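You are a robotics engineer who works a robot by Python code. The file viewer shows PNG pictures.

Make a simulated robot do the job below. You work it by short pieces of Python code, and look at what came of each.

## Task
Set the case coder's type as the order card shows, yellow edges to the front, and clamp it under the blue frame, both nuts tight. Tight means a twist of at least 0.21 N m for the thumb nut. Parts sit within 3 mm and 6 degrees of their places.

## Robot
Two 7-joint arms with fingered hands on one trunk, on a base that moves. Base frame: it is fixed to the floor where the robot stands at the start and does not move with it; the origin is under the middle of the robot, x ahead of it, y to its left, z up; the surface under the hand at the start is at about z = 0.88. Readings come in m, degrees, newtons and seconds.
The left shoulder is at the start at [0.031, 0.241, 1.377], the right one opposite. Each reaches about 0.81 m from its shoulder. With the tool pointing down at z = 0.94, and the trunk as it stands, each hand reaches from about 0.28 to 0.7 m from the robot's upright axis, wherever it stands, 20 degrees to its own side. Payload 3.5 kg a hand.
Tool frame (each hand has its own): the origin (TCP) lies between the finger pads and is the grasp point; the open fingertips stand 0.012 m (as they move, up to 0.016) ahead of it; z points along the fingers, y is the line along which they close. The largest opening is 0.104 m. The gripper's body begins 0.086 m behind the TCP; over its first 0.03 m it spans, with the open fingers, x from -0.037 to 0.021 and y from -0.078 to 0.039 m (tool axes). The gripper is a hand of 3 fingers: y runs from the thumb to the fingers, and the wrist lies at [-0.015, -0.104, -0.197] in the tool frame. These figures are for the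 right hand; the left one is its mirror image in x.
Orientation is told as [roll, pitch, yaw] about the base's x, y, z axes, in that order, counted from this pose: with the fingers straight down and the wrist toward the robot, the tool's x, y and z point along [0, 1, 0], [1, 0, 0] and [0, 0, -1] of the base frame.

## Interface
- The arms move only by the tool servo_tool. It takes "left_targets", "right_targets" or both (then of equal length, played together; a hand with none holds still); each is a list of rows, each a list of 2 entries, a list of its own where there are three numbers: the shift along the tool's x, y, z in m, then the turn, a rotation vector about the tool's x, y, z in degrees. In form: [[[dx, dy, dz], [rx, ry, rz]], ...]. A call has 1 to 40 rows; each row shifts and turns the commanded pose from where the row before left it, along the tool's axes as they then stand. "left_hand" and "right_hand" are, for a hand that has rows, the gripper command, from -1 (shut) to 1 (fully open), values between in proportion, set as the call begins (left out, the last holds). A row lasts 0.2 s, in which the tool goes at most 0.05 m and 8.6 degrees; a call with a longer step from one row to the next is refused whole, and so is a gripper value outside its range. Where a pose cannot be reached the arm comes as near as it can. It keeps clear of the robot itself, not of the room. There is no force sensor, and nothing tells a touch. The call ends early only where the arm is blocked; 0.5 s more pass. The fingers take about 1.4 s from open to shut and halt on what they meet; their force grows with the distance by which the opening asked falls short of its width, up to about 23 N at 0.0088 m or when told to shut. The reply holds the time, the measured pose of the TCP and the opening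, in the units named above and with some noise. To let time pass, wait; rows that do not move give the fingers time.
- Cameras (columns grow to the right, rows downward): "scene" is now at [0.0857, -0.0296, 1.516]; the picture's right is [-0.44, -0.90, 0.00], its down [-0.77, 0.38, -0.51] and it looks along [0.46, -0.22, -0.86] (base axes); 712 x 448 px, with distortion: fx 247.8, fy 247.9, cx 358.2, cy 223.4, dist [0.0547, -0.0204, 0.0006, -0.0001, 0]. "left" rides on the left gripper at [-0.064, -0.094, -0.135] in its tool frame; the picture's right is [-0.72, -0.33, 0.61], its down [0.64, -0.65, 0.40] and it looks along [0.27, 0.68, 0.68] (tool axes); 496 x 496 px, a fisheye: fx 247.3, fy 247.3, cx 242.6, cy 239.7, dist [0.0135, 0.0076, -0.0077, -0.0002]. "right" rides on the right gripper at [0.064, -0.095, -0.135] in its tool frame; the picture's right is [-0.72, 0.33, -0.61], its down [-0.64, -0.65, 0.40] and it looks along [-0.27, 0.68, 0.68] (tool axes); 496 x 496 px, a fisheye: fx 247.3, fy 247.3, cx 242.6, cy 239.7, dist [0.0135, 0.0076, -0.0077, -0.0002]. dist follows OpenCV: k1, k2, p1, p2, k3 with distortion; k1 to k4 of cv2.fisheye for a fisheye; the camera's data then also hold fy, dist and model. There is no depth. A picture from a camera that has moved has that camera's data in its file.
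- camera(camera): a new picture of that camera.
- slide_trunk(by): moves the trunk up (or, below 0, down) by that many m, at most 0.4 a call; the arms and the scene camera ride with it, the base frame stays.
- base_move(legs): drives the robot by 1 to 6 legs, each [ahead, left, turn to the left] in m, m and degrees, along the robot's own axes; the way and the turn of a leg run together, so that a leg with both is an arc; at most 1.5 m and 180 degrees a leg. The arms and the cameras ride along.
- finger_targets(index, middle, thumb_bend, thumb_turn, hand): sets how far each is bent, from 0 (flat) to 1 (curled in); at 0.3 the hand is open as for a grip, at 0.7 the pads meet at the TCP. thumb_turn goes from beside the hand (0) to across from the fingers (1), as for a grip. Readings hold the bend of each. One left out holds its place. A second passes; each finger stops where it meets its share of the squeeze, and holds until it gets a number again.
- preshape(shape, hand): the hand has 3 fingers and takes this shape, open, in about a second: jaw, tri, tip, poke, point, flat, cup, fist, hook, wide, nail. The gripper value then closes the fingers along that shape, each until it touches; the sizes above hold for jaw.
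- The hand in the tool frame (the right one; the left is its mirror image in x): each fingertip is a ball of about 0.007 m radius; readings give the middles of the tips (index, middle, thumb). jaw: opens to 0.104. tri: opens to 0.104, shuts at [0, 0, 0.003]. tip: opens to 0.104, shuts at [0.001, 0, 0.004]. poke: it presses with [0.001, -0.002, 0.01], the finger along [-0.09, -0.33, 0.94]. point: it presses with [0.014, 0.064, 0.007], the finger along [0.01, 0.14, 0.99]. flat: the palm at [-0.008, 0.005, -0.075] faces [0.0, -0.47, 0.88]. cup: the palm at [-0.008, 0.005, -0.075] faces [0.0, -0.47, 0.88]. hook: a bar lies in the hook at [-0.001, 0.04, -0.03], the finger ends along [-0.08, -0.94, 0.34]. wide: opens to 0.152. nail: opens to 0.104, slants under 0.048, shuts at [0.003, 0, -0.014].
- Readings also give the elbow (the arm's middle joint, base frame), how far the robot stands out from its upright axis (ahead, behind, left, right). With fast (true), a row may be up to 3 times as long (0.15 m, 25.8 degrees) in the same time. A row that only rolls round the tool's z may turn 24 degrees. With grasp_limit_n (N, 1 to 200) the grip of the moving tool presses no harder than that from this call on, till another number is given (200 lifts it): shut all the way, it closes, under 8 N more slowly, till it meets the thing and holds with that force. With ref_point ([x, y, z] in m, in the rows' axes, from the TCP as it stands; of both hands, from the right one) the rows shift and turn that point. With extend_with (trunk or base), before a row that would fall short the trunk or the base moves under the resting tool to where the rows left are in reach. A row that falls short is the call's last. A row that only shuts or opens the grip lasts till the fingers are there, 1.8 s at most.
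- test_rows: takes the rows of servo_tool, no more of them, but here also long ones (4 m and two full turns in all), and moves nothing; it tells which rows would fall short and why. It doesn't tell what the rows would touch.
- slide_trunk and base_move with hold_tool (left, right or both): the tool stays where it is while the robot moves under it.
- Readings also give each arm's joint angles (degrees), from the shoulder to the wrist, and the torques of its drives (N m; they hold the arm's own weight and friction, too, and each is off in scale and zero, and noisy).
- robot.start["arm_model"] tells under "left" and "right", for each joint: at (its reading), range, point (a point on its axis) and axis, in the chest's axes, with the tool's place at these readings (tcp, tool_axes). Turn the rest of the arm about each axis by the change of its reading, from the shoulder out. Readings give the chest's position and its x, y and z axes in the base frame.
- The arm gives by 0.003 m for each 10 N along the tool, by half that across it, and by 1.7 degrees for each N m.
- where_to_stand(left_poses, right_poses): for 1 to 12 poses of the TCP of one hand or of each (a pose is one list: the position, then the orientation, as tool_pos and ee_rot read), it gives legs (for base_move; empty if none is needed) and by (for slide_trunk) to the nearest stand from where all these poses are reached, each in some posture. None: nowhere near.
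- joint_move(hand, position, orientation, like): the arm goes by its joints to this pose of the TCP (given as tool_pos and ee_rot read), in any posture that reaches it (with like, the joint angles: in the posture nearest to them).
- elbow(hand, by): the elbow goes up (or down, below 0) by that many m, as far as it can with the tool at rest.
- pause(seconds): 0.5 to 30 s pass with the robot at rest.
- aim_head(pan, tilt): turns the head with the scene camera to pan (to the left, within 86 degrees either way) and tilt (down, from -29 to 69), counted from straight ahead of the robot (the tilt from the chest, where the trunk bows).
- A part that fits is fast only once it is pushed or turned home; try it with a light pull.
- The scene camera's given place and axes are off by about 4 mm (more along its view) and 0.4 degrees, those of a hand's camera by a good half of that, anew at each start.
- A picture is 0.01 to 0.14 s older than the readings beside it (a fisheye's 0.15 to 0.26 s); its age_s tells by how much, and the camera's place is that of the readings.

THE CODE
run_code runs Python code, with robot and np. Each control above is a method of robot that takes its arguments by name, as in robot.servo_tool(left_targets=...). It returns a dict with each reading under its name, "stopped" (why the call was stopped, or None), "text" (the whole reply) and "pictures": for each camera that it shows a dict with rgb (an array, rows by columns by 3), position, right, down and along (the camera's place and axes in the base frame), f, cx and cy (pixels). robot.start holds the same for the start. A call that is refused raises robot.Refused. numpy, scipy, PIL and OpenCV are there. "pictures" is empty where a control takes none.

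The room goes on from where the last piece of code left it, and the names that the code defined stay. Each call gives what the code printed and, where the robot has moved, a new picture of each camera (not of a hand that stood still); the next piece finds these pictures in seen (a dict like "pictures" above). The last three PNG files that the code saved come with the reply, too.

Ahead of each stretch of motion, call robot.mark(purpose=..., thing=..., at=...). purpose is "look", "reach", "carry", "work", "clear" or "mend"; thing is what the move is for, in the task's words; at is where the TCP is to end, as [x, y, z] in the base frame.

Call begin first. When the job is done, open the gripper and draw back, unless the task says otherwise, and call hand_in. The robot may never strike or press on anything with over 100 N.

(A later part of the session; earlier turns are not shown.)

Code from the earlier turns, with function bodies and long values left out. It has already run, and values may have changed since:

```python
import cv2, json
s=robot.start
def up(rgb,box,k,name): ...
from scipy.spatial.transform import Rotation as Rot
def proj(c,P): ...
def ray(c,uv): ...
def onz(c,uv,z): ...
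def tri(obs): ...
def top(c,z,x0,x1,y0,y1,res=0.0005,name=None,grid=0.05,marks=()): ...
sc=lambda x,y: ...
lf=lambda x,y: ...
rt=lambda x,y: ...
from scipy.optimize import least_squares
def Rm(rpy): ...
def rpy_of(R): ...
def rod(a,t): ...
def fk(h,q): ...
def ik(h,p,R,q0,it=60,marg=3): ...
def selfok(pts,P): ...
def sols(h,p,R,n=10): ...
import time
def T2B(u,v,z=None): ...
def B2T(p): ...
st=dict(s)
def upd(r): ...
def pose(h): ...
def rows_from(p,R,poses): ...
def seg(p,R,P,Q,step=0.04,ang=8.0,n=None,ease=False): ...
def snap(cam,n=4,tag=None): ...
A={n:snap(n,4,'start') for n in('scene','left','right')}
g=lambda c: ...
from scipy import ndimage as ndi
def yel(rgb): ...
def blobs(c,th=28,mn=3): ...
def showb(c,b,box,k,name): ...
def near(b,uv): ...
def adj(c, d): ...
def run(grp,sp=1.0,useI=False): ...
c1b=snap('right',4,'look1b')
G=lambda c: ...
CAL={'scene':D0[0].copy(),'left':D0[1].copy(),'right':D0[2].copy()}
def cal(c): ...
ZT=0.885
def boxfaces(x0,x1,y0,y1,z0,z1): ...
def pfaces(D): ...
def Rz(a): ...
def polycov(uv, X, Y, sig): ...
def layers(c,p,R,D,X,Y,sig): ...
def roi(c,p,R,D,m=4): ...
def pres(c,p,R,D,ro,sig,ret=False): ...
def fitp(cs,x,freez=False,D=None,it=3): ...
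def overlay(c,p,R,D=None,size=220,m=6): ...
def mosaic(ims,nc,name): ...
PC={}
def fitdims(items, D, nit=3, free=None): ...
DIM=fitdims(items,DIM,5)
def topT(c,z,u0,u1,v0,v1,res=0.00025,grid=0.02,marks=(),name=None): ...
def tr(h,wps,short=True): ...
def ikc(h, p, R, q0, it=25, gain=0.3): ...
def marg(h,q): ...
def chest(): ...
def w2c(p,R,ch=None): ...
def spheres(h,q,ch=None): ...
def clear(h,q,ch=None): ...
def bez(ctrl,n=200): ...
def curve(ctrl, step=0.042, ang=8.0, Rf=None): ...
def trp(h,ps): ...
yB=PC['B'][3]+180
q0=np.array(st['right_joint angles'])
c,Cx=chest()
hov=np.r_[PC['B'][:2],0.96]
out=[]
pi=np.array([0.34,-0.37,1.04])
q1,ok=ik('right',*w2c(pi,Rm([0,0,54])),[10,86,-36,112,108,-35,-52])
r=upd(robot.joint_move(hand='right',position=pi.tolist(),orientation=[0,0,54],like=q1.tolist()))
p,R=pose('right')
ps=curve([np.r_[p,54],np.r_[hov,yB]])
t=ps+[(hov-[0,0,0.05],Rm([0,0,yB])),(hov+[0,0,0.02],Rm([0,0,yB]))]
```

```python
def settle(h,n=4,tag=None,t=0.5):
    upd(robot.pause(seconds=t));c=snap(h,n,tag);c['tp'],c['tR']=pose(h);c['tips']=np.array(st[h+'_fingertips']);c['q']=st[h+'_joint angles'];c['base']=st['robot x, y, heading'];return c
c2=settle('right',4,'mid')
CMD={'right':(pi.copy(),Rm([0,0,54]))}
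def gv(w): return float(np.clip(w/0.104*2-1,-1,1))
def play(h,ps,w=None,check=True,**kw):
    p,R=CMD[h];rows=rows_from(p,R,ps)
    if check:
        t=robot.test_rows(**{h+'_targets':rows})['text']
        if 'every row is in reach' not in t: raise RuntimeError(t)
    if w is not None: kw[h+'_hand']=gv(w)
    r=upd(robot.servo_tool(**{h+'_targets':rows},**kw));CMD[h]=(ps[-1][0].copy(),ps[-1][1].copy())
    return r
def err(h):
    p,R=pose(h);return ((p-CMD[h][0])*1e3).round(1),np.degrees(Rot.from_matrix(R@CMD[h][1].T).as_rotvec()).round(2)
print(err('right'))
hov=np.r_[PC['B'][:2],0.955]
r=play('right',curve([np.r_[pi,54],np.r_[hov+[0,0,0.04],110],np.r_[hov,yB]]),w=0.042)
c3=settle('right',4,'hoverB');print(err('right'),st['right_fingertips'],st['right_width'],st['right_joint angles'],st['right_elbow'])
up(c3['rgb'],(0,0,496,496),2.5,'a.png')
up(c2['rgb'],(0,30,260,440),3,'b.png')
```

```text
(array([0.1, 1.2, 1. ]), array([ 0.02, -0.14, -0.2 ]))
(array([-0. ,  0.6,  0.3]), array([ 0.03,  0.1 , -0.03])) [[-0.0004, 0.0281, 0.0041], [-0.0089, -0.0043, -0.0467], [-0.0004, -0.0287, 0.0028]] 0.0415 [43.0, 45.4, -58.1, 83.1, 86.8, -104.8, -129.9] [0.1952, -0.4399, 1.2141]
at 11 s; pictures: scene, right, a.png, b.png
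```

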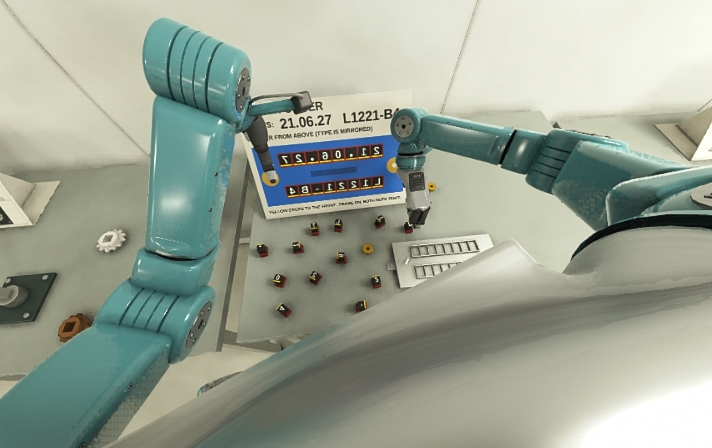

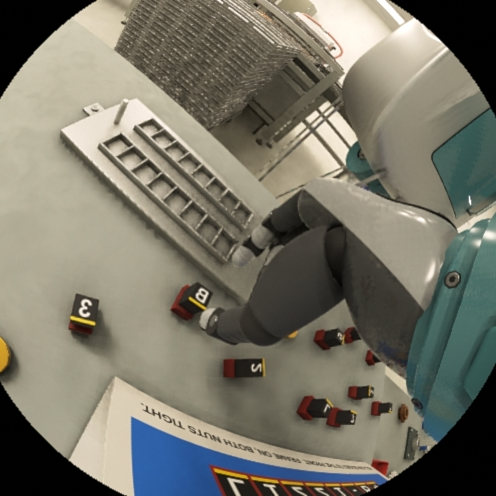

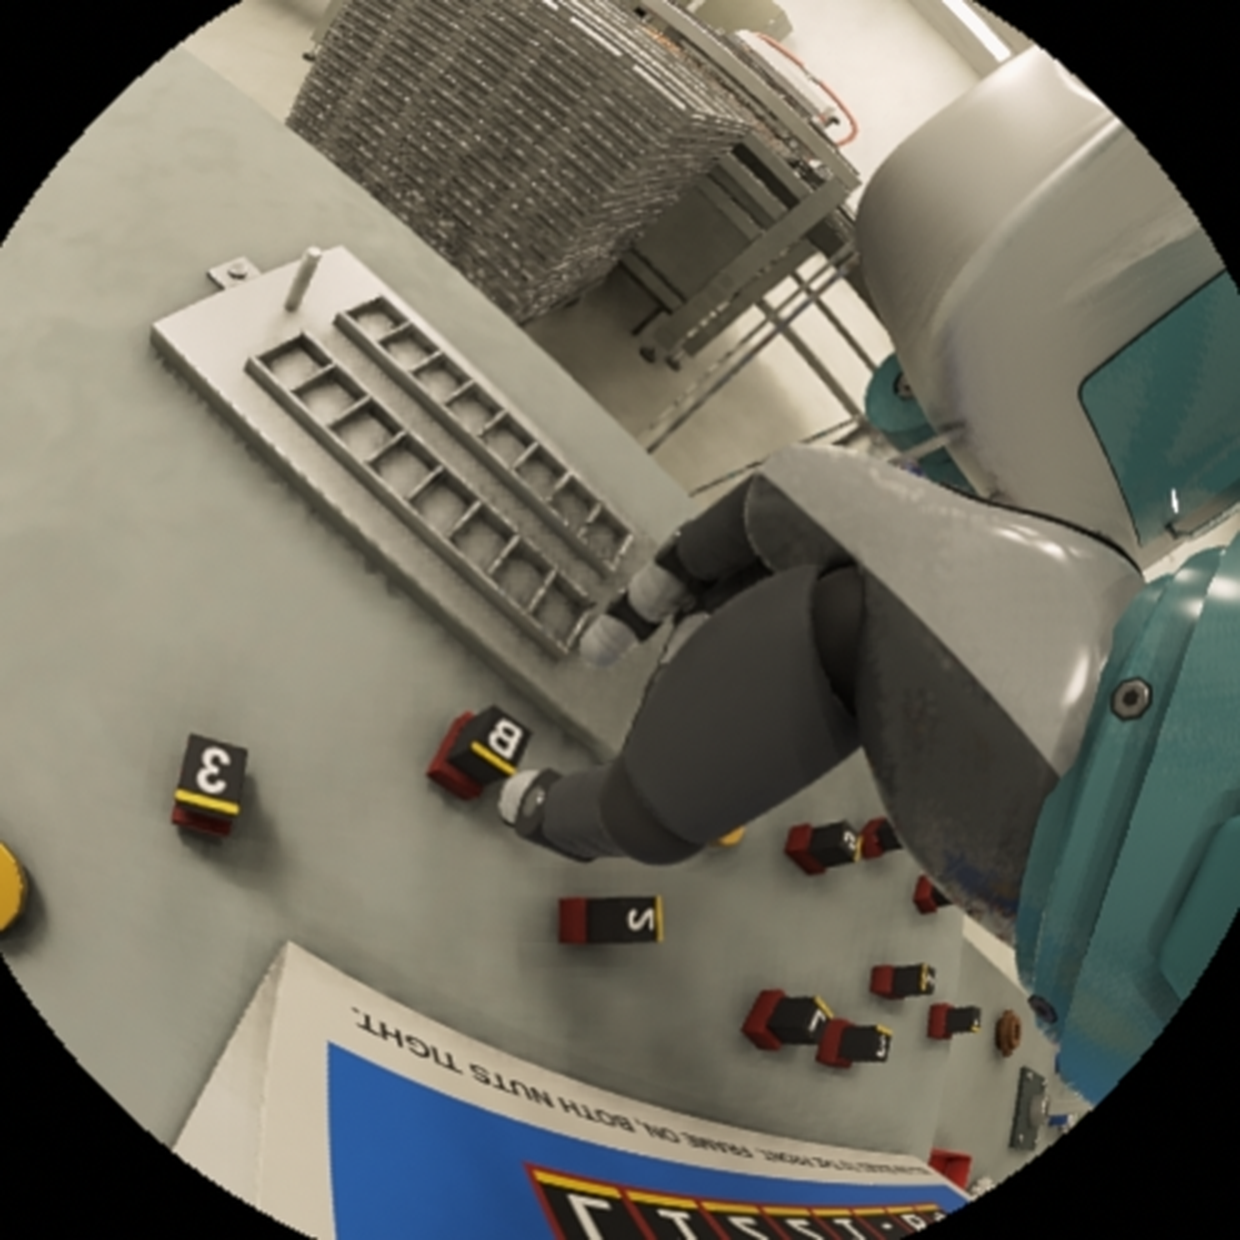

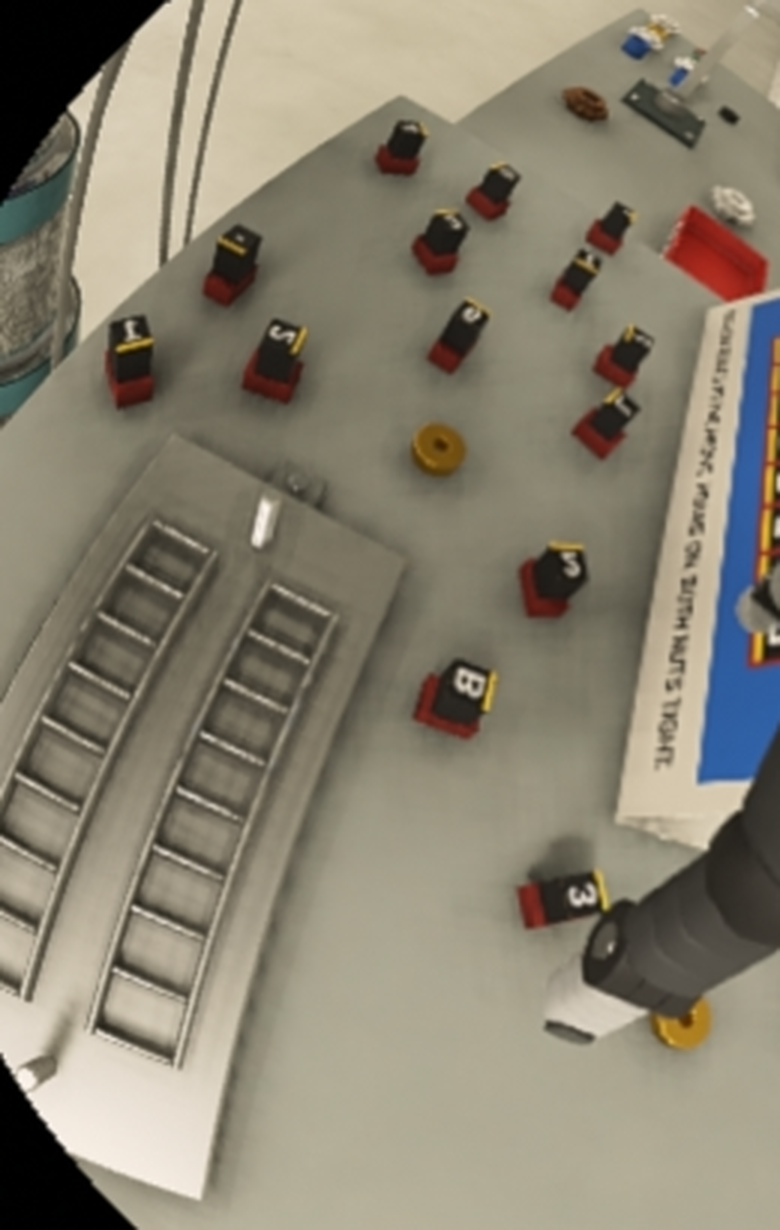

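```python
BODY=np.array([[300,176],[330,176],[400,200],[462,222],[496,205],[496,496],[440,496],[400,385],[372,365],[345,302],[275,345],[250,345],[238,310],[255,262],[275,240],[296,225]],np.int32)
def addocc(c,extra=1.5):
    h=c['cam'];m=np.zeros((496,496),np.uint8);fl=(lambda P:P) if h=='right' else (lambda P:np.c_[2*242.6-np.atleast_2d(P)[:,0],np.atleast_2d(P)[:,1]])
    cv2.fillPoly(m,[fl(BODY).astype(np.int32)],1);cc=cal(c)
    tips=c.get('tips');
    if tips is None: tips=np.array(s[h+'_fingertips']);tp,tR=np.array(s[h+'_tool_pos']),Rm(s[h+'_ee_rot'])
    else: tp,tR=c['tp'],c['tR']
    for i,(kn,kr) in {0:((292,207),20),1:((296,225),20),2:((250,326),22)}.items():
        W=tp+tR@tips[i];uv=proj(cc,W);r_=247.3*0.0075/np.linalg.norm(W-cc['position'])+extra;kn=fl(np.array([kn],float))[0]
        for t in np.linspace(0,1,25):
            q=uv+(kn-uv)*t;cv2.circle(m,tuple((q*8).astype(int).tolist()),int((r_+(kr-r_)*min(1,t*1.6))*8),1,-1,8,3)
    c['occ']=m>0;return c
c1b['tp'],c1b['tR'],c1b['tips']=np.array([0.4578,-0.5222,1.1017]),Rm([0,0.1,53.5]),np.array(s['right_fingertips'])
for c in (A['left'],A['right'],c1b,c2,c3): addocc(c)
im=c3['rgb'].copy();im[c3['occ']&~ndi.binary_erosion(c3['occ'])]=(255,0,255);up(im,(150,160,400,400),4,'a.png')
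up(c3['rgb'],(70,90,200,220),9,'b.png');up(c2['rgb'],(0,280,110,410),9,'c.png')
```

```text
at 11 s; pictures: a.png, b.png, c.png
```

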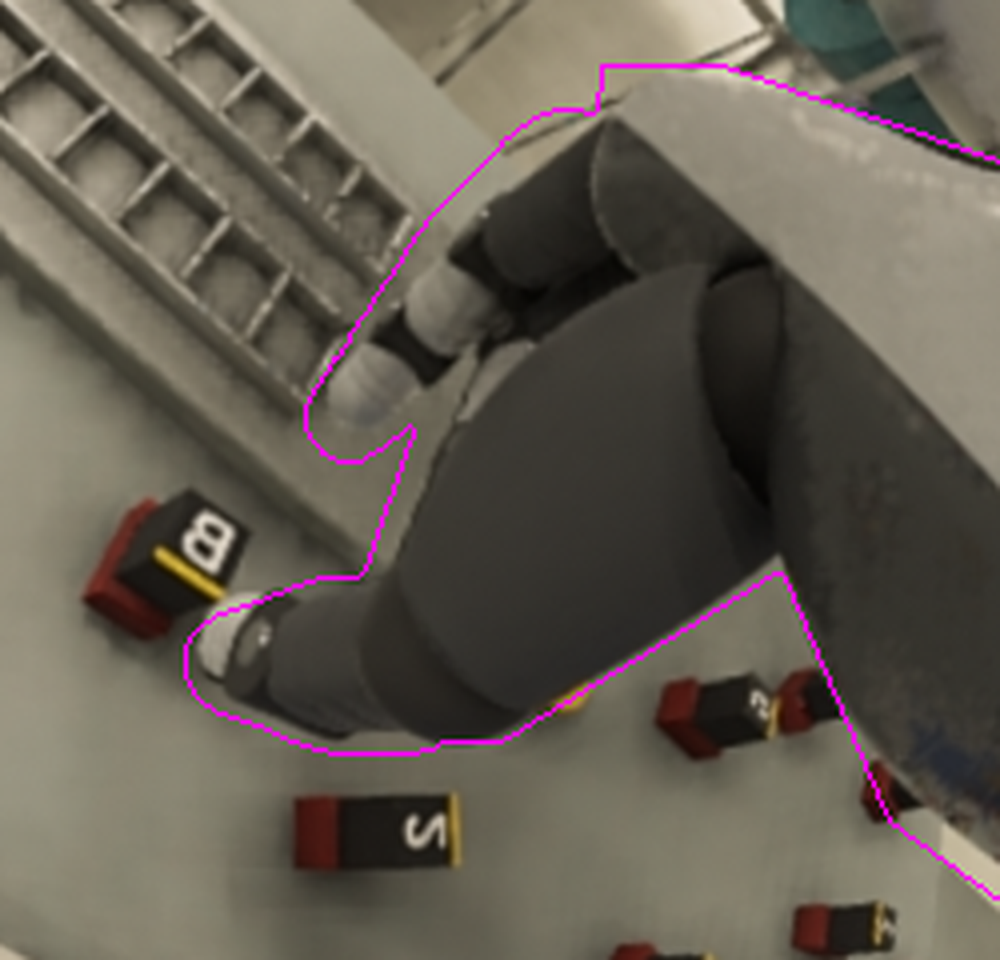

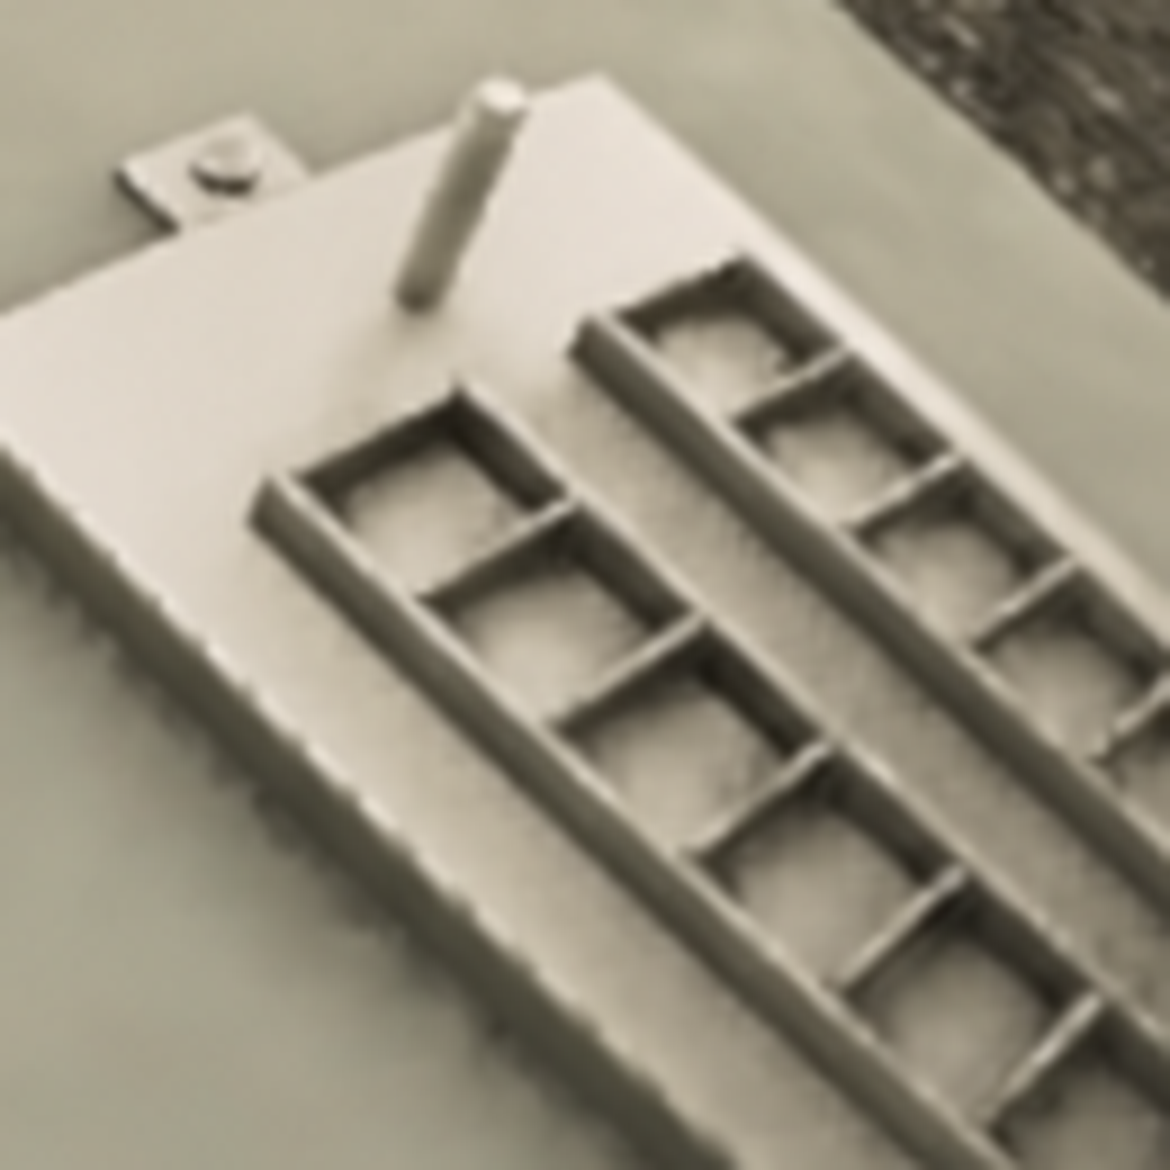

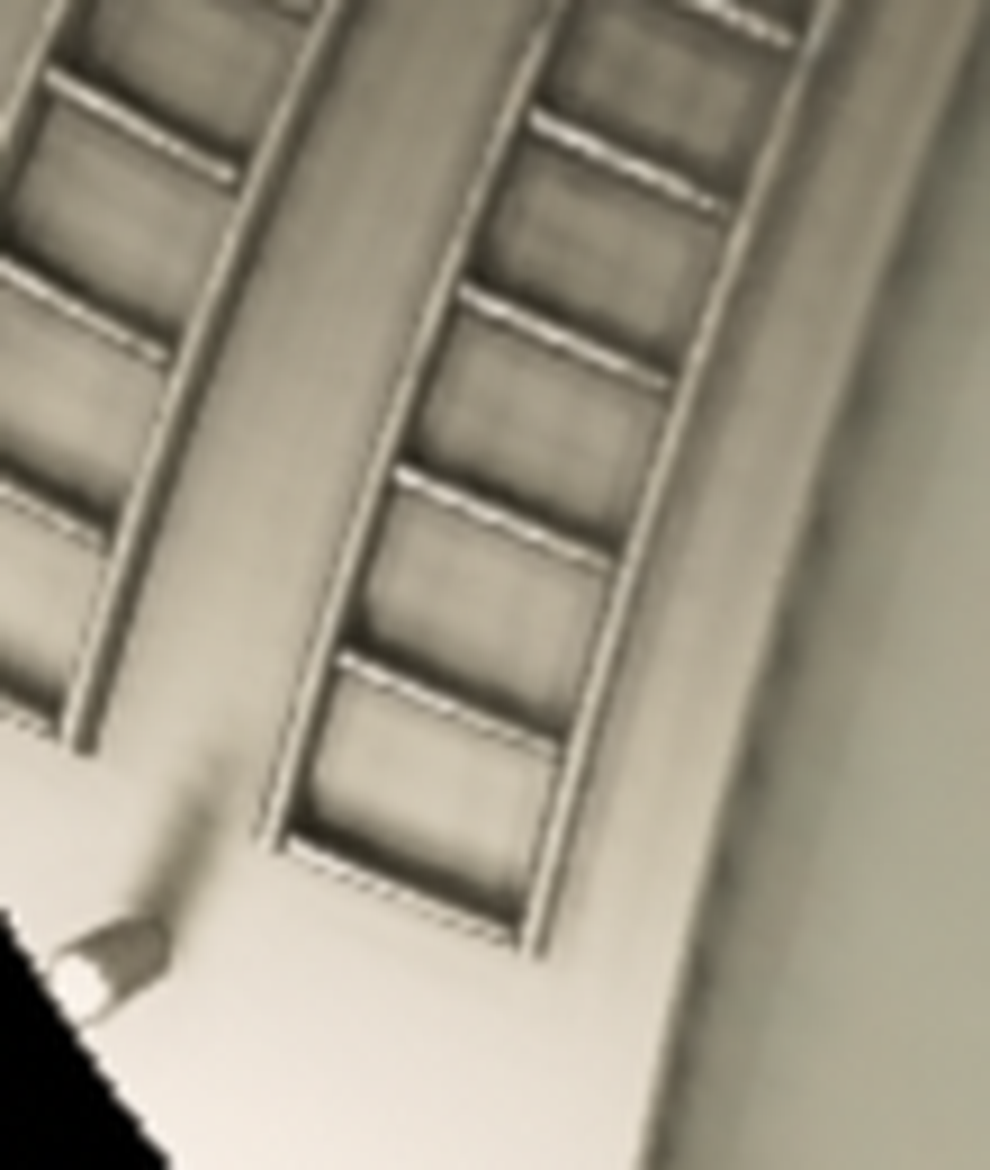

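```python
SIG={'scene':0.6,'left':0.55,'right':0.65}
PC['1f']=np.r_[onz(cal(c2),(131/3,30+360/3),0.905)[:2],ZT,-100]
def visible(c,x,others=None):
    cc=cal(c);W=np.concatenate([f[0] for f in pfaces(DIM)])@Rz(x[3]).T+x[:3];uv=proj(cc,W)
    if (uv<2).any() or (uv[:,0]>c['rgb'].shape[1]-3).any() or (uv[:,1]>c['rgb'].shape[0]-3).any(): return False
    if c['model']=='fisheye' and (np.hypot(uv[:,0]-c['cx'],uv[:,1]-c['cy'])>258).any(): return False
    if 'occ' in c and c['occ'][uv[:,1].astype(int),uv[:,0].astype(int)].mean()>0.2: return False
    return True
def sil(cc,x):
    W=np.concatenate([f[0] for f in pfaces(DIM)])@Rz(x[3]).T+x[:3];uv=proj(cc,W);m=np.zeros(cc['rgb'].shape[:2],np.uint8)
    if (uv>-900).all(): cv2.fillConvexPoly(m,cv2.convexHull(uv.astype(np.float32)).round().astype(np.int32),1)
    return ndi.binary_dilation(m,iterations=2)
def measure(c,n,skip=(),x0=None,it=3):
    cc=cal(c);oc=cc.get('occ',np.zeros(c['rgb'].shape[:2],bool)).copy()
    for k,x in PC.items():
        if k!=n and k not in skip and np.linalg.norm(x[:2]-PC[n][:2])<0.13: oc|=sil(cc,x)
    cc['occ']=oc;x,e=fitp([cc],PC[n] if x0 is None else x0,it=it)
    return dict(c=c,n=n,x=x,e=e,uv=proj(cc,x[:3]+[0,0,0.017]),cc=cc)
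VIEWS=[A['scene'],A['left'],A['right'],c1b,c2,c3];MS=[]
for vi,c in enumerate(VIEWS):
    for n,x in PC.items():
        if vi==0 and n in('f2','fdot','1f','dash'): continue
        if vi==4 and n in ('f2','fdot'): continue
        if visible(c,x): MS.append(measure(c,n))
print(len(MS))
mosaic([overlay(m['cc'],m['x'][:3],Rz(m['x'][3]),size=130) for m in MS if m['c']['cam']=='right'],10,'a.png')
def BA(MS,pz=0.885,sz=0.01,show=True):
    vs=[];[vs.append(m['c']) for m in MS if not any(m['c'] is v for v in vs)];ns=sorted({m['n'] for m in MS});cams=['scene','left','right']
    vi=[[i for i,v in enumerate(vs) if v is m['c']][0] for m in MS];ni=[ns.index(m['n']) for m in MS];UV=np.array([m['uv'] for m in MS]);vi=np.array(vi);ni=np.array(ni)
    sm=np.array([[.004,.004,.008]+[.007]*3]+[[.0025]*3+[.004]*3]*2);sv=np.array([.0005]*3+[.0015]*3)
    def unp(x): return x[:18].reshape(3,6),x[18:18+6*len(vs)].reshape(-1,6),x[18+6*len(vs):-1].reshape(-1,2),x[-1]
    def res(x):
        dm,dv,xy,z=unp(x);P=np.c_[xy,np.full(len(xy),z+0.017)];r=np.zeros_like(UV)
        for i,v in enumerate(vs): k=vi==i;r[k]=proj(adj(v,dm[cams.index(v['cam'])]+dv[i]),P[ni[k]])-UV[k]
        return np.r_[r.ravel()/0.2,(dm/sm).ravel(),(dv/sv).ravel(),(z-pz)/sz]
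    x0=np.r_[np.concatenate([CAL[k] for k in cams]),np.zeros(6*len(vs)),np.concatenate([PC[n][:2] for n in ns]),ZT]
    o_=least_squares(res,x0,x_scale=0.001,loss='soft_l1',f_scale=1.5);dm,dv,xy,z=unp(o_.x);sd=np.sqrt(np.diag(np.linalg.inv(o_.jac.T@o_.jac)))
    f=lambda d:np.c_[d[:,:3]*1e3,np.degrees(d[:,3:])].round(2)
    if show: print('rms',np.sqrt(np.mean((o_.fun[:UV.size]*.2)**2)).round(3),'z',z.round(4),sd[-1].round(4));print(f(dm));print('sd',f(sd[:18].reshape(3,6)));print(f(dv))
    return dict(zip(cams,dm)),dict(zip(ns,xy)),z,list(zip(vs,dv)),o_.fun[:UV.size].reshape(-1,2)*.2
np.set_printoptions(suppress=True,linewidth=170)
ca,xy,z,dvs,rr=BA(MS)
print([(m['n'],m['c']['tag'],m['c']['cam'],r_.round(1)) for m,r_ in zip(MS,rr) if np.abs(r_).max()>0.5])
```

```text
67
rms 0.498 z 0.8856 0.0023
[[-1.77  0.87  9.91 -0.59 -0.03 -0.01]
 [ 1.17  1.23 -1.91  0.2   0.13  0.03]
 [ 3.89  0.49  1.01 -0.07  0.16 -0.05]]
sd [[2.34 2.67 2.52 0.23 0.19 0.17]
 [1.8  1.38 1.81 0.17 0.2  0.14]
 [1.37 1.04 1.41 0.11 0.1  0.11]]
[[-0.03  0.01  0.03 -0.02 -0.   -0.  ]
 [ 0.04  0.05 -0.07  0.03  0.02  0.  ]
 [ 0.26 -0.01 -0.05  0.06  0.07 -0.06]
 [-0.08 -0.18  0.34  0.02 -0.04 -0.05]
 [ 0.12 -0.   -0.52 -0.03  0.01  0.04]
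 [-0.19  0.23  0.21 -0.05 -0.01  0.05]]
[('B', 'start', 'scene', array([ 0.7, -0.9])), ('fdot', 'start', 'right', array([ 0.3, -2.9])), ('B', 'hoverB', 'right', array([0.2, 0.6])), ('3', 'hoverB', 'right', array([ 0. , -4.6]))]
at 11 s; pictures: a.png
```

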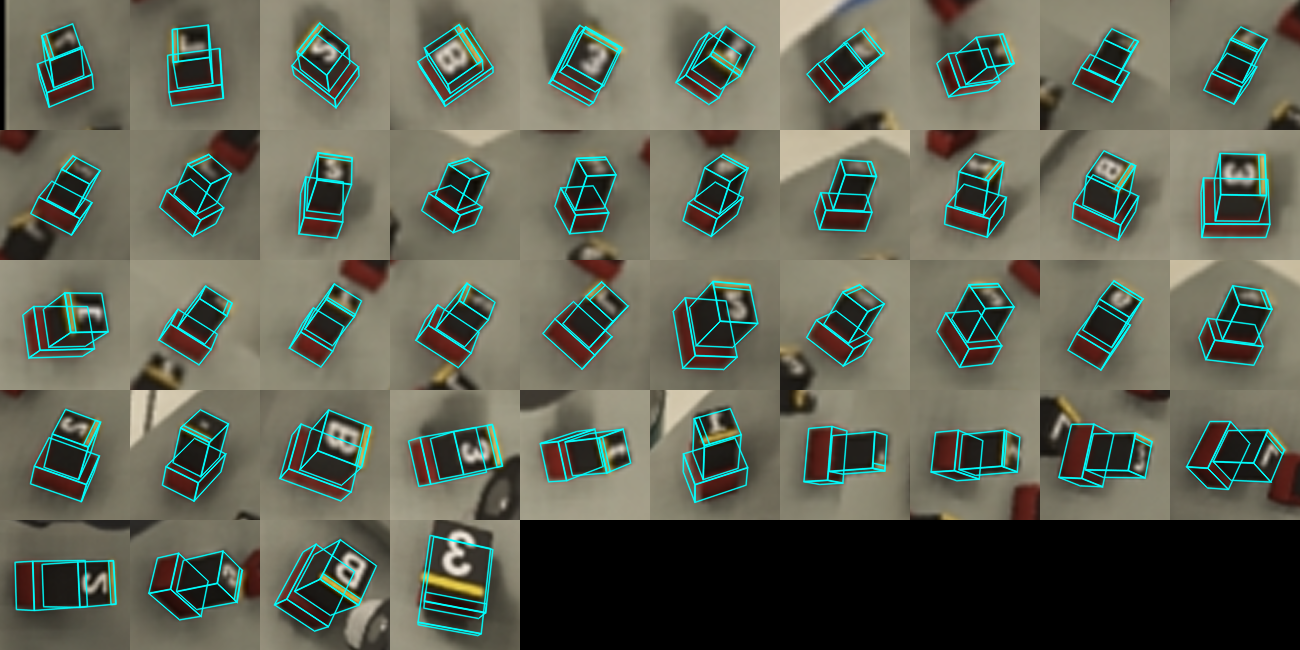

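```python
def applyBA(ca,xy,z,MS):
    global ZT
    ZT=z
    for k in ca: CAL[k]=ca[k].copy()
    for n in xy:
        ms=[m for m in MS if m['n']==n];w=np.array([1/np.linalg.norm(m['c']['position']-m['x'][:3])**4 for m in ms])
        PC[n]=np.r_[xy[n],z,np.average([m['x'][3] for m in ms],weights=w)]
    for n in PC: PC[n][2]=z
applyBA(ca,xy,z,MS)
MS=[measure(m['c'],m['n'],it=2) for m in MS]
items=[[m['cc'],m['x'].copy()] for m in MS if m['c']['cam']=='right' and np.linalg.norm(m['c']['position']-m['x'][:3])<0.40]
print(len(items));DIM=fitdims(items,DIM,4)
MS=[measure(m['c'],m['n'],it=1) for m in MS]
ca,xy,z,dvs,rr=BA(MS);applyBA(ca,xy,z,MS)
print([(m['n'],m['c']['tag'],m['c']['cam'],r_.round(1)) for m,r_ in zip(MS,rr) if np.abs(r_).max()>0.5])
mosaic([overlay(m['cc'],m['x'][:3],Rz(m['x'][3]),size=330) for m in MS if m['c'] is c3 and m['n'] in('B','3','2a','L')],4,'a.png')
for n in PC: print(n,PC[n].round(4),[round(m['x'][3],1) for m in MS if m['n']==n])
# holder model. H: x,y,z(floor),yaw(of the axis toward the back). HG: pitch,row,rail spacing,rail t,rib t,height,roof depth,flat
HG=np.array([0.022,0.056,0.030,0.003,0.0016,0.006,0.002,0.0003])
def hcast(D,cp,H,G):
    Rh=Rz(H[3]);d=D@Rh;o_=Rh.T@(cp-H[:3]);pit,row,L,t1,t2,h,rd,fl=G
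    ta=d[...,0]/-d[...,2];tb=d[...,1]/-d[...,2];a0=o_[0]+ta*(o_[2]-h);b0=o_[1]+tb*(o_[2]-h)
    best=np.full(a0.shape,h);cls=np.zeros(a0.shape,int)
    def wall(x0,tau,cen,t,valid,base):
        nonlocal best,cls
        sg=np.where(tau>=0,1,-1);dd=(x0-cen)*sg;at=np.abs(tau)+1e-9;k=(t/2-fl)/rd
        s1=(-dd-fl)/(at+k);s2=(-dd-t/2)/at;s3=(dd-fl)/np.maximum(k-at,1e-9)
        s_=np.where(np.abs(dd)<=fl,0,np.where(dd<0,np.where(s1<=rd,s1,s2),np.where(s3<=rd,s3,1)))
        c_=np.where(np.abs(dd)<=fl,1,np.where(dd<0,np.where(s1<=rd,np.where(sg>0,2,3),np.where(sg>0,4,5)),np.where(sg>0,3,2)))
        ok=(s_<best)&valid(s_);best=np.where(ok,s_,best);cls=np.where(ok,c_+base,cls)
    for cen in(-row/2-L/2,-row/2+L/2,row/2-L/2,row/2+L/2): wall(a0,ta,cen,t1,lambda s_:np.abs(b0+s_*tb)<4*pit+t2/2,0)
    j=np.clip(np.round((b0+tb*h/2)/pit),-4,4)
    wall(b0,tb,j*pit,t2,lambda s_:np.abs(np.abs(a0+s_*ta)-row/2)<L/2,5)
    a=a0+best*ta;b=b0+best*tb
    da=np.abs(np.abs(np.abs(a)-row/2)-L/2)-t1/2+np.maximum(np.abs(b)-4*pit,0);db=np.abs(b-np.clip(np.round(b/pit),-4,4)*pit)-t2/2+np.maximum(np.abs(np.abs(a)-row/2)-L/2,0)
    return cls,a,b,np.maximum(da,0),np.maximum(db,0),best
def hprep(cc,H,G,near=None,rad=1,ss=3):
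    a,b=np.meshgrid([-.052,0,.052],np.linspace(-.097,.097,9));W=np.stack([a,b,0*a+.003],-1).reshape(-1,3)@Rz(H[3]).T+H[:3];uv=proj(cc,W);uv=uv[uv[:,0]>-900]
    x0,y0=np.clip(np.floor(uv.min(0)-3),0,494).astype(int);x1,y1=np.clip(np.ceil(uv.max(0)+3),1,496).astype(int)
    Y,X=np.mgrid[y0*ss:y1*ss,x0*ss:x1*ss];D=ray(cc,np.stack([(X+.5)/ss-.5,(Y+.5)/ss-.5],-1)).reshape(X.shape+(3,)).astype(np.float32)
    cls,a,b,_,_,_=hcast(D[ss//2::ss,ss//2::ss],cc['position'],H,G);Yp,Xp=np.mgrid[y0:y1,x0:x1]
    w=(np.abs(a)<0.050)&(np.abs(b)<0.095)&(np.hypot(Xp-cc['cx'],Yp-cc['cy'])<260)
    if near is not None: w&=np.hypot(a-near[0],b-near[1])<rad
    if 'occ' in cc: w&=~cc['occ'][y0:y1,x0:x1]
    I=cc['rgb'][y0:y1,x0:x1].astype(np.float32).mean(2);N=ndi.gaussian_filter(I*w,9)/(ndi.gaussian_filter(w*1.0,9)+1e-6)
    return dict(D=D,w=w,I=I/(N+1),a=a/.05,b=b/.1,cp=np.asarray(cc['position']),ss=ss,box=(x0,y0,x1,y1),sig=SIG[cc['cam']])
def hres(pp,H,G,ex=1,ret=False):
    cls,a,b,da,db,s_=hcast(pp['D'],pp['cp'],H,G);ss=pp['ss'];w=pp['w'];fl=cls==0
    ly=[(cls==k) for k in range(11)]+[fl*np.exp(-da/.003),fl*np.exp(-db/.003),(~fl)*s_/G[5]]
    B=[]
    for l in ly:
        m=cv2.GaussianBlur(cv2.resize(l.astype(np.float32),w.shape[::-1],interpolation=cv2.INTER_AREA),(0,0),max(0.45,pp['sig']*ex*0.9))[w];B+=[m,m*pp['b'][w],m*pp['a'][w]]
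    B=np.array(B).T.astype(float);y=pp['I'][w];pr=np.zeros(B.shape[1]);pr[[3*k for k in range(11)]]=[1.1,1.2,1.2,1.2,.6,.6,1.2,1.2,1.2,.6,.6]
    C=pr+np.linalg.solve(B.T@B+0.5*np.eye(B.shape[1]),B.T@(y-B@pr))
    if ret: o_=np.zeros(w.shape);o_[w]=B@C;return o_
    return B@C-y
def hfit(cc,H,G=None,near=None,rad=1,exs=(2.5,1.5,1,1,1),freez=False):
    G=HG if G is None else G;H=np.array(H,float);pp=hprep(cc,H,G,near,rad);E=np.array([[2.5e-4,0,0,0],[0,2.5e-4,0,0],[0,0,0,0.25]]+([[0,0,4e-4,0]] if freez else []))
    for ex in exs:
        r0=hres(pp,H,G,ex);J=np.stack([(hres(pp,H+e,G,ex)-hres(pp,H-e,G,ex))/2 for e in E],1);w=1/(1+(r0/.12)**2)**.5
        H=H-1.15*np.linalg.lstsq(J*w[:,None],r0*w,rcond=None)[0]@E
    return H,np.sqrt(np.mean(r0**2)),pp
t0=time.time();H0=np.r_[T2B(0.311,-0.2575),0.895,-19.6];HF=[]
for c in(A['right'],c2,c3):
    H,e,pp=hfit(cal(c),H0);print(H.round(4),e,time.time()-t0);HF.append([cal(c),H,pp])
im=np.hstack([HF[2][2]['I']*HF[2][2]['w'],hres(HF[2][2],HF[2][1],HG,ret=True)]);up(np.clip(im*150,0,255).astype(np.uint8),(0,0,im.shape[1],im.shape[0]),4,'b.png')
```

```text
12
[25.6  18.05 13.03 17.64 16.66 34.7   2.37] 7.984355145294354
rms 0.438 z 0.8851 0.0023
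[[-1.33  2.01 10.29 -0.51 -0.03  0.07]
 [ 0.41  1.41 -1.77  0.2   0.24 -0.04]
 [ 3.93  0.83  0.89 -0.05  0.14 -0.06]]
sd [[2.28 2.6  2.46 0.22 0.19 0.16]
 [1.8  1.41 1.86 0.17 0.22 0.15]
 [1.35 1.01 1.39 0.11 0.1  0.11]]
[[-0.02  0.03  0.03 -0.02 -0.    0.  ]
 [ 0.02  0.05 -0.06  0.03  0.03 -0.01]
 [ 0.44  0.06 -0.03  0.03  0.09 -0.02]
 [-0.2  -0.23  0.4   0.   -0.03 -0.03]
 [ 0.11 -0.07 -0.51 -0.05  0.02  0.07]
 [-0.2   0.29  0.14  0.   -0.05 -0.01]]
[('fdot', 'start', 'left', array([ 1.1, -0.9])), ('fdot', 'start', 'right', array([-0.2, -4.7]))]
dot [  0.4435   0.0808   0.8851 -13.9108] [np.float64(-16.5), np.float64(-14.2), np.float64(-10.1), np.float64(-17.1), np.float64(-12.0)]
1l [   0.4087   -0.0042    0.8851 -105.1604] [np.float64(-107.4), np.float64(-105.4), np.float64(-104.0), np.float64(-106.3), np.float64(-104.2)]
7 [  0.4422  -0.065    0.8851 161.6086] [np.float64(159.3), np.float64(162.2), np.float64(162.1), np.float64(165.6), np.float64(159.4), np.float64(161.5)]
L [  0.4243  -0.1282   0.8851 144.4921] [np.float64(142.7), np.float64(143.4), np.float64(144.4), np.float64(144.6), np.float64(144.1), np.float64(145.1)]
2a [ 0.3835 -0.2389  0.8851 98.2134] [np.float64(99.2), np.float64(96.8), np.float64(99.1), np.float64(98.0), np.float64(98.3)]
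0 [  0.3446   0.0641   0.8851 145.7511] [np.float64(141.6), np.float64(144.5), np.float64(150.9), np.float64(148.7)]
2b [  0.3124  -0.0168   0.8851 126.1852] [np.float64(125.4), np.float64(126.1), np.float64(125.6), np.float64(126.7)]
6 [ 0.331  -0.0957  0.8851 66.1457] [np.float64(63.4), np.float64(65.1), np.float64(66.9), np.float64(67.2), np.float64(66.3)]
4 [ 0.2728  0.0761  0.8851 25.817 ] [np.float64(28.2), np.float64(27.4), np.float64(26.2), np.float64(21.0)]
2c [ 0.2378 -0.1488  0.8851 -8.2377] [np.float64(-5.0), np.float64(-7.1), np.float64(-8.9)]
dash [   0.2003   -0.0901    0.8851 -108.5245] [np.float64(-108.5)]
B [  0.3344  -0.3035   0.8851 -15.7495] [np.float64(-15.2), np.float64(-17.1), np.float64(-16.5), np.float64(-15.8), np.float64(-15.6)]
3 [ 0.3748 -0.386   0.8851  6.6659] [np.float64(9.5), np.float64(10.0), np.float64(7.4), np.float64(6.3), np.float64(6.5)]
1r [  0.5257  -0.4475   0.8851 183.9718] [np.float64(187.7), np.float64(185.8), np.float64(183.3), np.float64(183.7)]
f2 [  0.6754  -0.4235   0.8851 -12.1614] [np.float64(-7.5), np.float64(-16.3)]
fdot [  0.6511  -0.4458   0.8851 -30.6541] [np.float64(-20.9), np.float64(-38.4)]
1f [   0.1702   -0.1689    0.8851 -145.6753] [np.float64(-145.7)]
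[  0.2113  -0.3412   0.895  -19.9832] 0.0796855637617234 1.9331738948822021
[  0.2128  -0.3413   0.895  -19.7221] 0.12139540406399522 5.338050842285156
[  0.2119  -0.342    0.895  -19.7205] 0.18135906231012328 9.269047737121582
at 11 s; pictures: a.png, b.png
```

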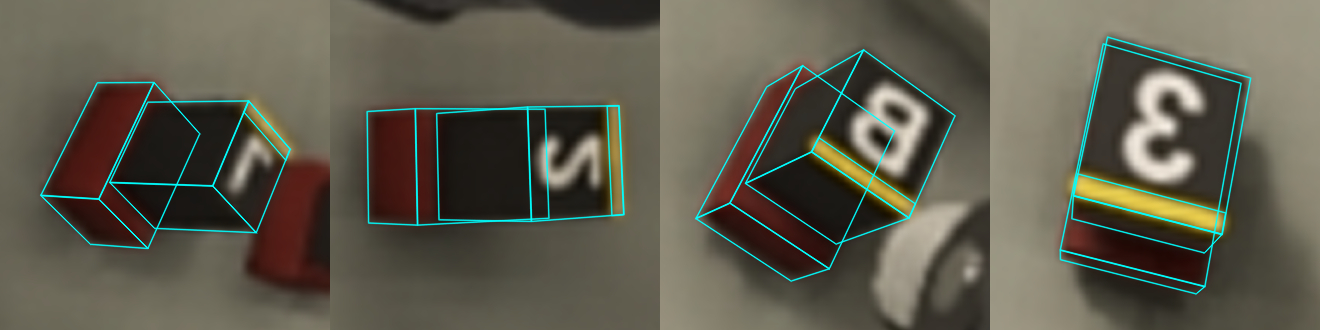

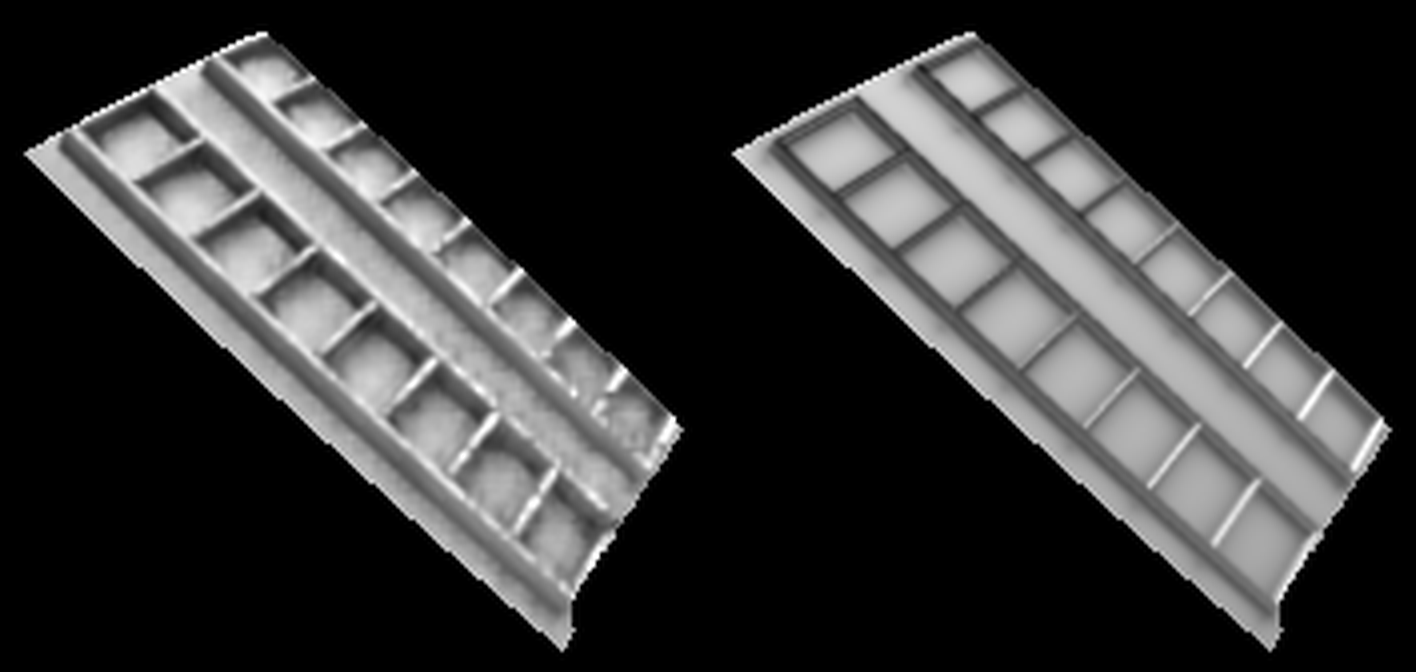

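```python
MS=[m for m in MS if not(m['n'] in('fdot','f2') and m['c']['cam']=='left')]
PC['fdot']=np.array([0.6405,-0.4525,ZT,-39.]);PC['f2']=np.array([0.6754,-0.4235,ZT,-17.])
def hjoint(HF,H,G,exs,sv=0.0005):
    H=H.copy();G=G.copy();n=len(HF);off=np.zeros((n,4))
    EH=np.diag([2.5e-4,2.5e-4,3e-4,0.25]);EG=np.diag([5e-5,3e-4,3e-4,3e-4,3e-4,4e-4,4e-4,1.5e-4])
    for ex in exs:
        N=12+3*n;AA=np.zeros((N,N));bb=np.zeros(N);es=[]
        for i,(cc,_,_) in enumerate(HF):
            Hi=H+off[i];pp=hprep(cc,Hi,G);r0=hres(pp,Hi,G,ex);es.append(np.sqrt(np.mean(r0**2)).round(3))
            JH=np.stack([(hres(pp,Hi+e,G,ex)-hres(pp,Hi-e,G,ex))/2 for e in EH],1);JG=np.stack([(hres(pp,Hi,G+e,ex)-hres(pp,Hi,G-e,ex))/2 for e in EG],1)
            J=np.zeros((len(r0),N));J[:,:4]=JH;J[:,4:12]=JG;J[:,12+3*i:15+3*i]=JH[:,[0,1,3]];w=1/(1+(r0/.12)**2)**.5/0.35
            J*=w[:,None];AA+=J.T@J;bb+=J.T@(r0*w)
            for k,(j,sg) in enumerate([(0,sv),(1,sv),(3,0.1)]): q=12+3*i+k;u=EH[j,j]/sg;AA[q,q]+=u*u;bb[q]+=u*off[i,j]/sg
        AA[np.arange(4,12),np.arange(4,12)]+=1.0
        d=-np.linalg.solve(AA,bb)*1.2;H+=d[:4]@EH;G+=d[4:12]@EG;G[7]=np.clip(G[7],1e-4,min(G[3],G[4])/2-1e-4);G[6]=max(G[6],5e-4)
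        for i in range(n): off[i,[0,1,3]]+=d[12+3*i:15+3*i]*np.diag(EH)[[0,1,3]]
        print(es,H.round(4),(G*1e3).round(2))
    return H,G,off
H1,G1,off=hjoint(HF[1:],np.array([0.2123,-0.3416,0.895,-19.7]),np.array([0.022,0.056,0.030,0.003,0.002,0.006,0.0015,0.0007]),[1.5,1.2,1,1,1,1]);print(off)
ims=[]
for i in (0,1):
    pp=hprep(HF[i+1][0],H1+off[i],G1);im=np.hstack([pp['I']*pp['w'],hres(pp,H1+off[i],G1,ret=True)]);up(np.clip(im*150,0,255).astype(np.uint8),(0,0,im.shape[1],im.shape[0]),4,'ab'[i]+'.png')
```

```text
[np.float64(0.112), np.float64(0.175)] [  0.2124  -0.3415   0.8951 -19.7455] [21.98 55.64 30.32  3.37  2.26  6.34  1.41  0.72]
[np.float64(0.101), np.float64(0.17)] [  0.2124  -0.3414   0.8951 -19.7974] [21.96 55.46 30.47  3.76  2.54  6.63  1.36  0.78]
[np.float64(0.098), np.float64(0.168)] [  0.2124  -0.3414   0.8952 -19.8224] [21.95 55.42 30.54  4.07  2.8   6.88  1.31  0.81]
[np.float64(0.095), np.float64(0.163)] [  0.2123  -0.3414   0.8952 -19.8218] [21.93 55.42 30.57  4.36  3.05  7.12  1.42  0.85]
[np.float64(0.093), np.float64(0.159)] [  0.2123  -0.3413   0.8952 -19.8149] [21.92 55.45 30.58  4.61  3.25  7.33  1.5   0.88]
[np.float64(0.092), np.float64(0.155)] [  0.2123  -0.3414   0.8952 -19.796 ] [21.91 55.46 30.58  4.77  3.43  7.51  1.52  0.89]
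[[ 0.0001153   0.00016711  0.         -0.01812942]
 [-0.0001153  -0.00016711  0.          0.01812942]]
at 11 s; pictures: a.png, b.png
```

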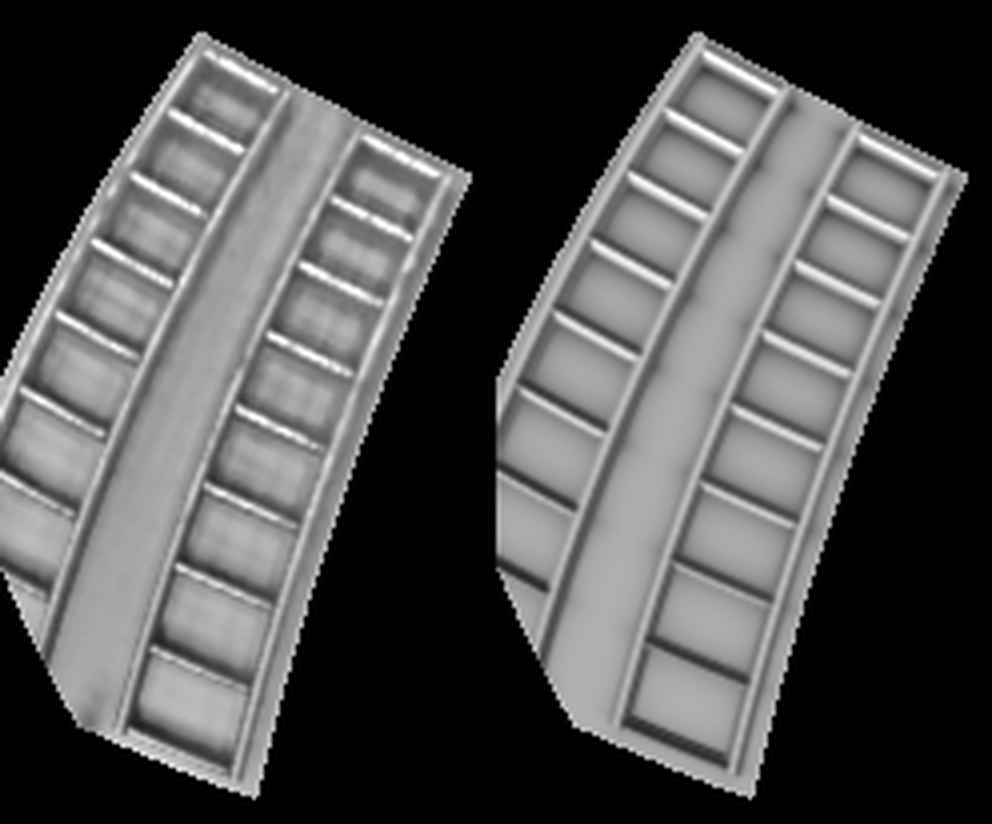

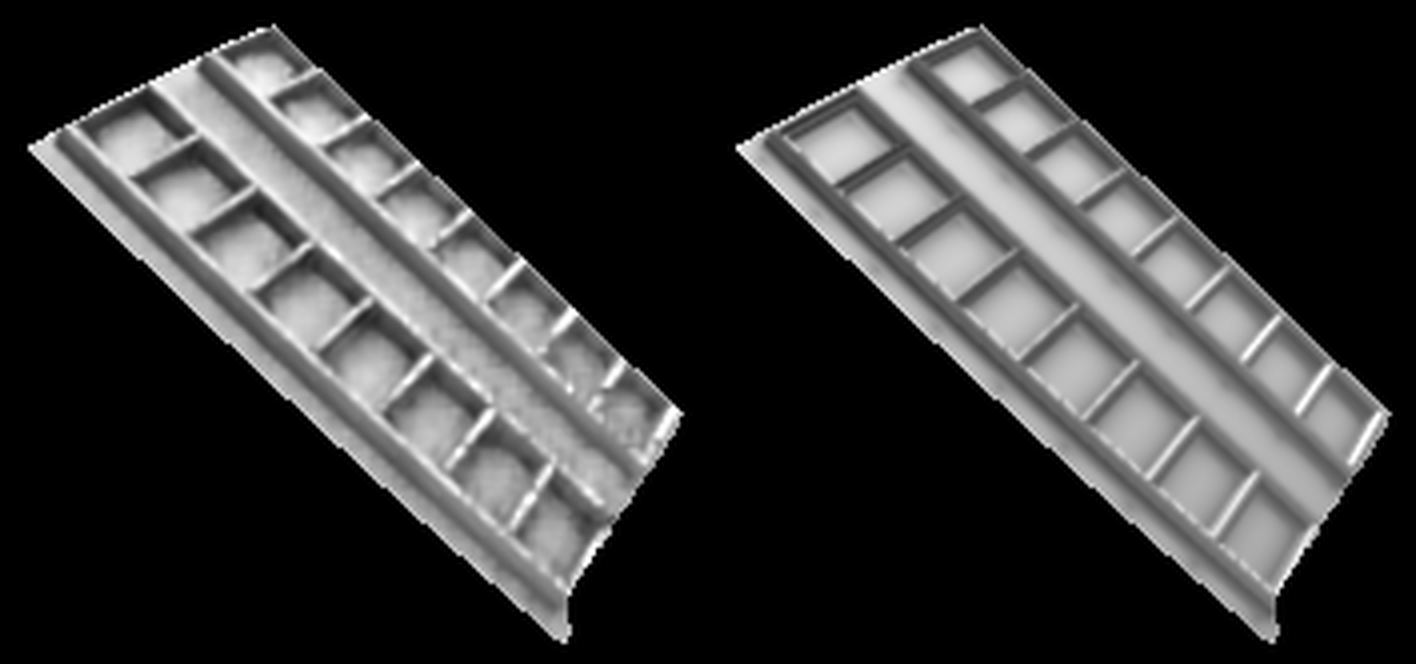

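```python
C2,C3=cal(c2),cal(c3)
f3=lambda x,y:(C3,(70+x/9-.5,90+y/9-.5));f2_=lambda x,y:(C2,(x/9-.5,280+y/9-.5))
for n,o_ in dict(a=[f3(275,478),f2_(528,938)],b=[f3(462,385),f2_(272,832)],c=[f3(592,315),f2_(72,735)],studtop=[f3(500,100),f2_(80,988)],studbase=[f3(418,298),f2_(145,935)],
   j1=[f3(405,597),f2_(572,750)],j1b=[f3(580,495),f2_(325,648)],j2=[f3(535,722),f2_(627,570)],j2b=[f3(707,612),f2_(385,465)],
   plate=[(C3,(153/2.5-.5,326/2.5-.5)),(C2,(203/3-.5,30+1197/3-.5))]).items():
    P,e=tri(o_);print(n,B2T(P).round(4),e)
ims=[]
for z in (0.902,0.905,0.908):
    a=topT(C2,z,0.25,0.37,-0.39,-0.24,grid=0,res=0.00035).mean(2);b=topT(C3,z,0.25,0.37,-0.39,-0.24,grid=0,res=0.00035).mean(2)
    nn=lambda x:np.clip(x/ndi.gaussian_filter(x,25)*170-40,0,255)
    ims.append(np.stack([nn(a),nn(b),nn(b)],-1).astype(np.uint8))
mosaic(ims,3,'a.png')
```

```text
a [ 0.3507 -0.3464  0.9048] [array([0.4, 0.2]), array([0.1, 0.5])]
b [ 0.3205 -0.3455  0.9047] [array([0.1, 0.1]), array([0. , 0.1])]
c [ 0.2963 -0.345   0.9053] [array([0.4, 0.2]), array([0.1, 0.5])]
studtop [ 0.3076 -0.3651  0.9304] [array([-0.3, -0.2]), array([-0.1, -0.4])]
studbase [ 0.3082 -0.3636  0.8985] [array([0.3, 0.1]), array([0.1, 0.4])]
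j1 [ 0.3508 -0.3245  0.9052] [array([0.4, 0.2]), array([0.1, 0.4])]
j1b [ 0.3213 -0.3239  0.9052] [array([0.1, 0. ]), array([0. , 0.1])]
j2 [ 0.3516 -0.3032  0.9056] [array([0.3, 0.1]), array([0.1, 0.3])]
j2b [ 0.322  -0.3022  0.9056] [array([-0.1, -0. ]), array([-0. , -0.1])]
plate [ 0.3673 -0.3912  0.8962] [array([0.1, 0.1]), array([0.1, 0.1])]
code29:11: RuntimeWarning: invalid value encountered in divide
  nn=lambda x:np.clip(x/ndi.gaussian_filter(x,25)*170-40,0,255)
code29:12: RuntimeWarning: invalid value encountered in cast
  ims.append(np.stack([nn(a),nn(b),nn(b)],-1).astype(np.uint8))
at 11 s; pictures: a.png
```

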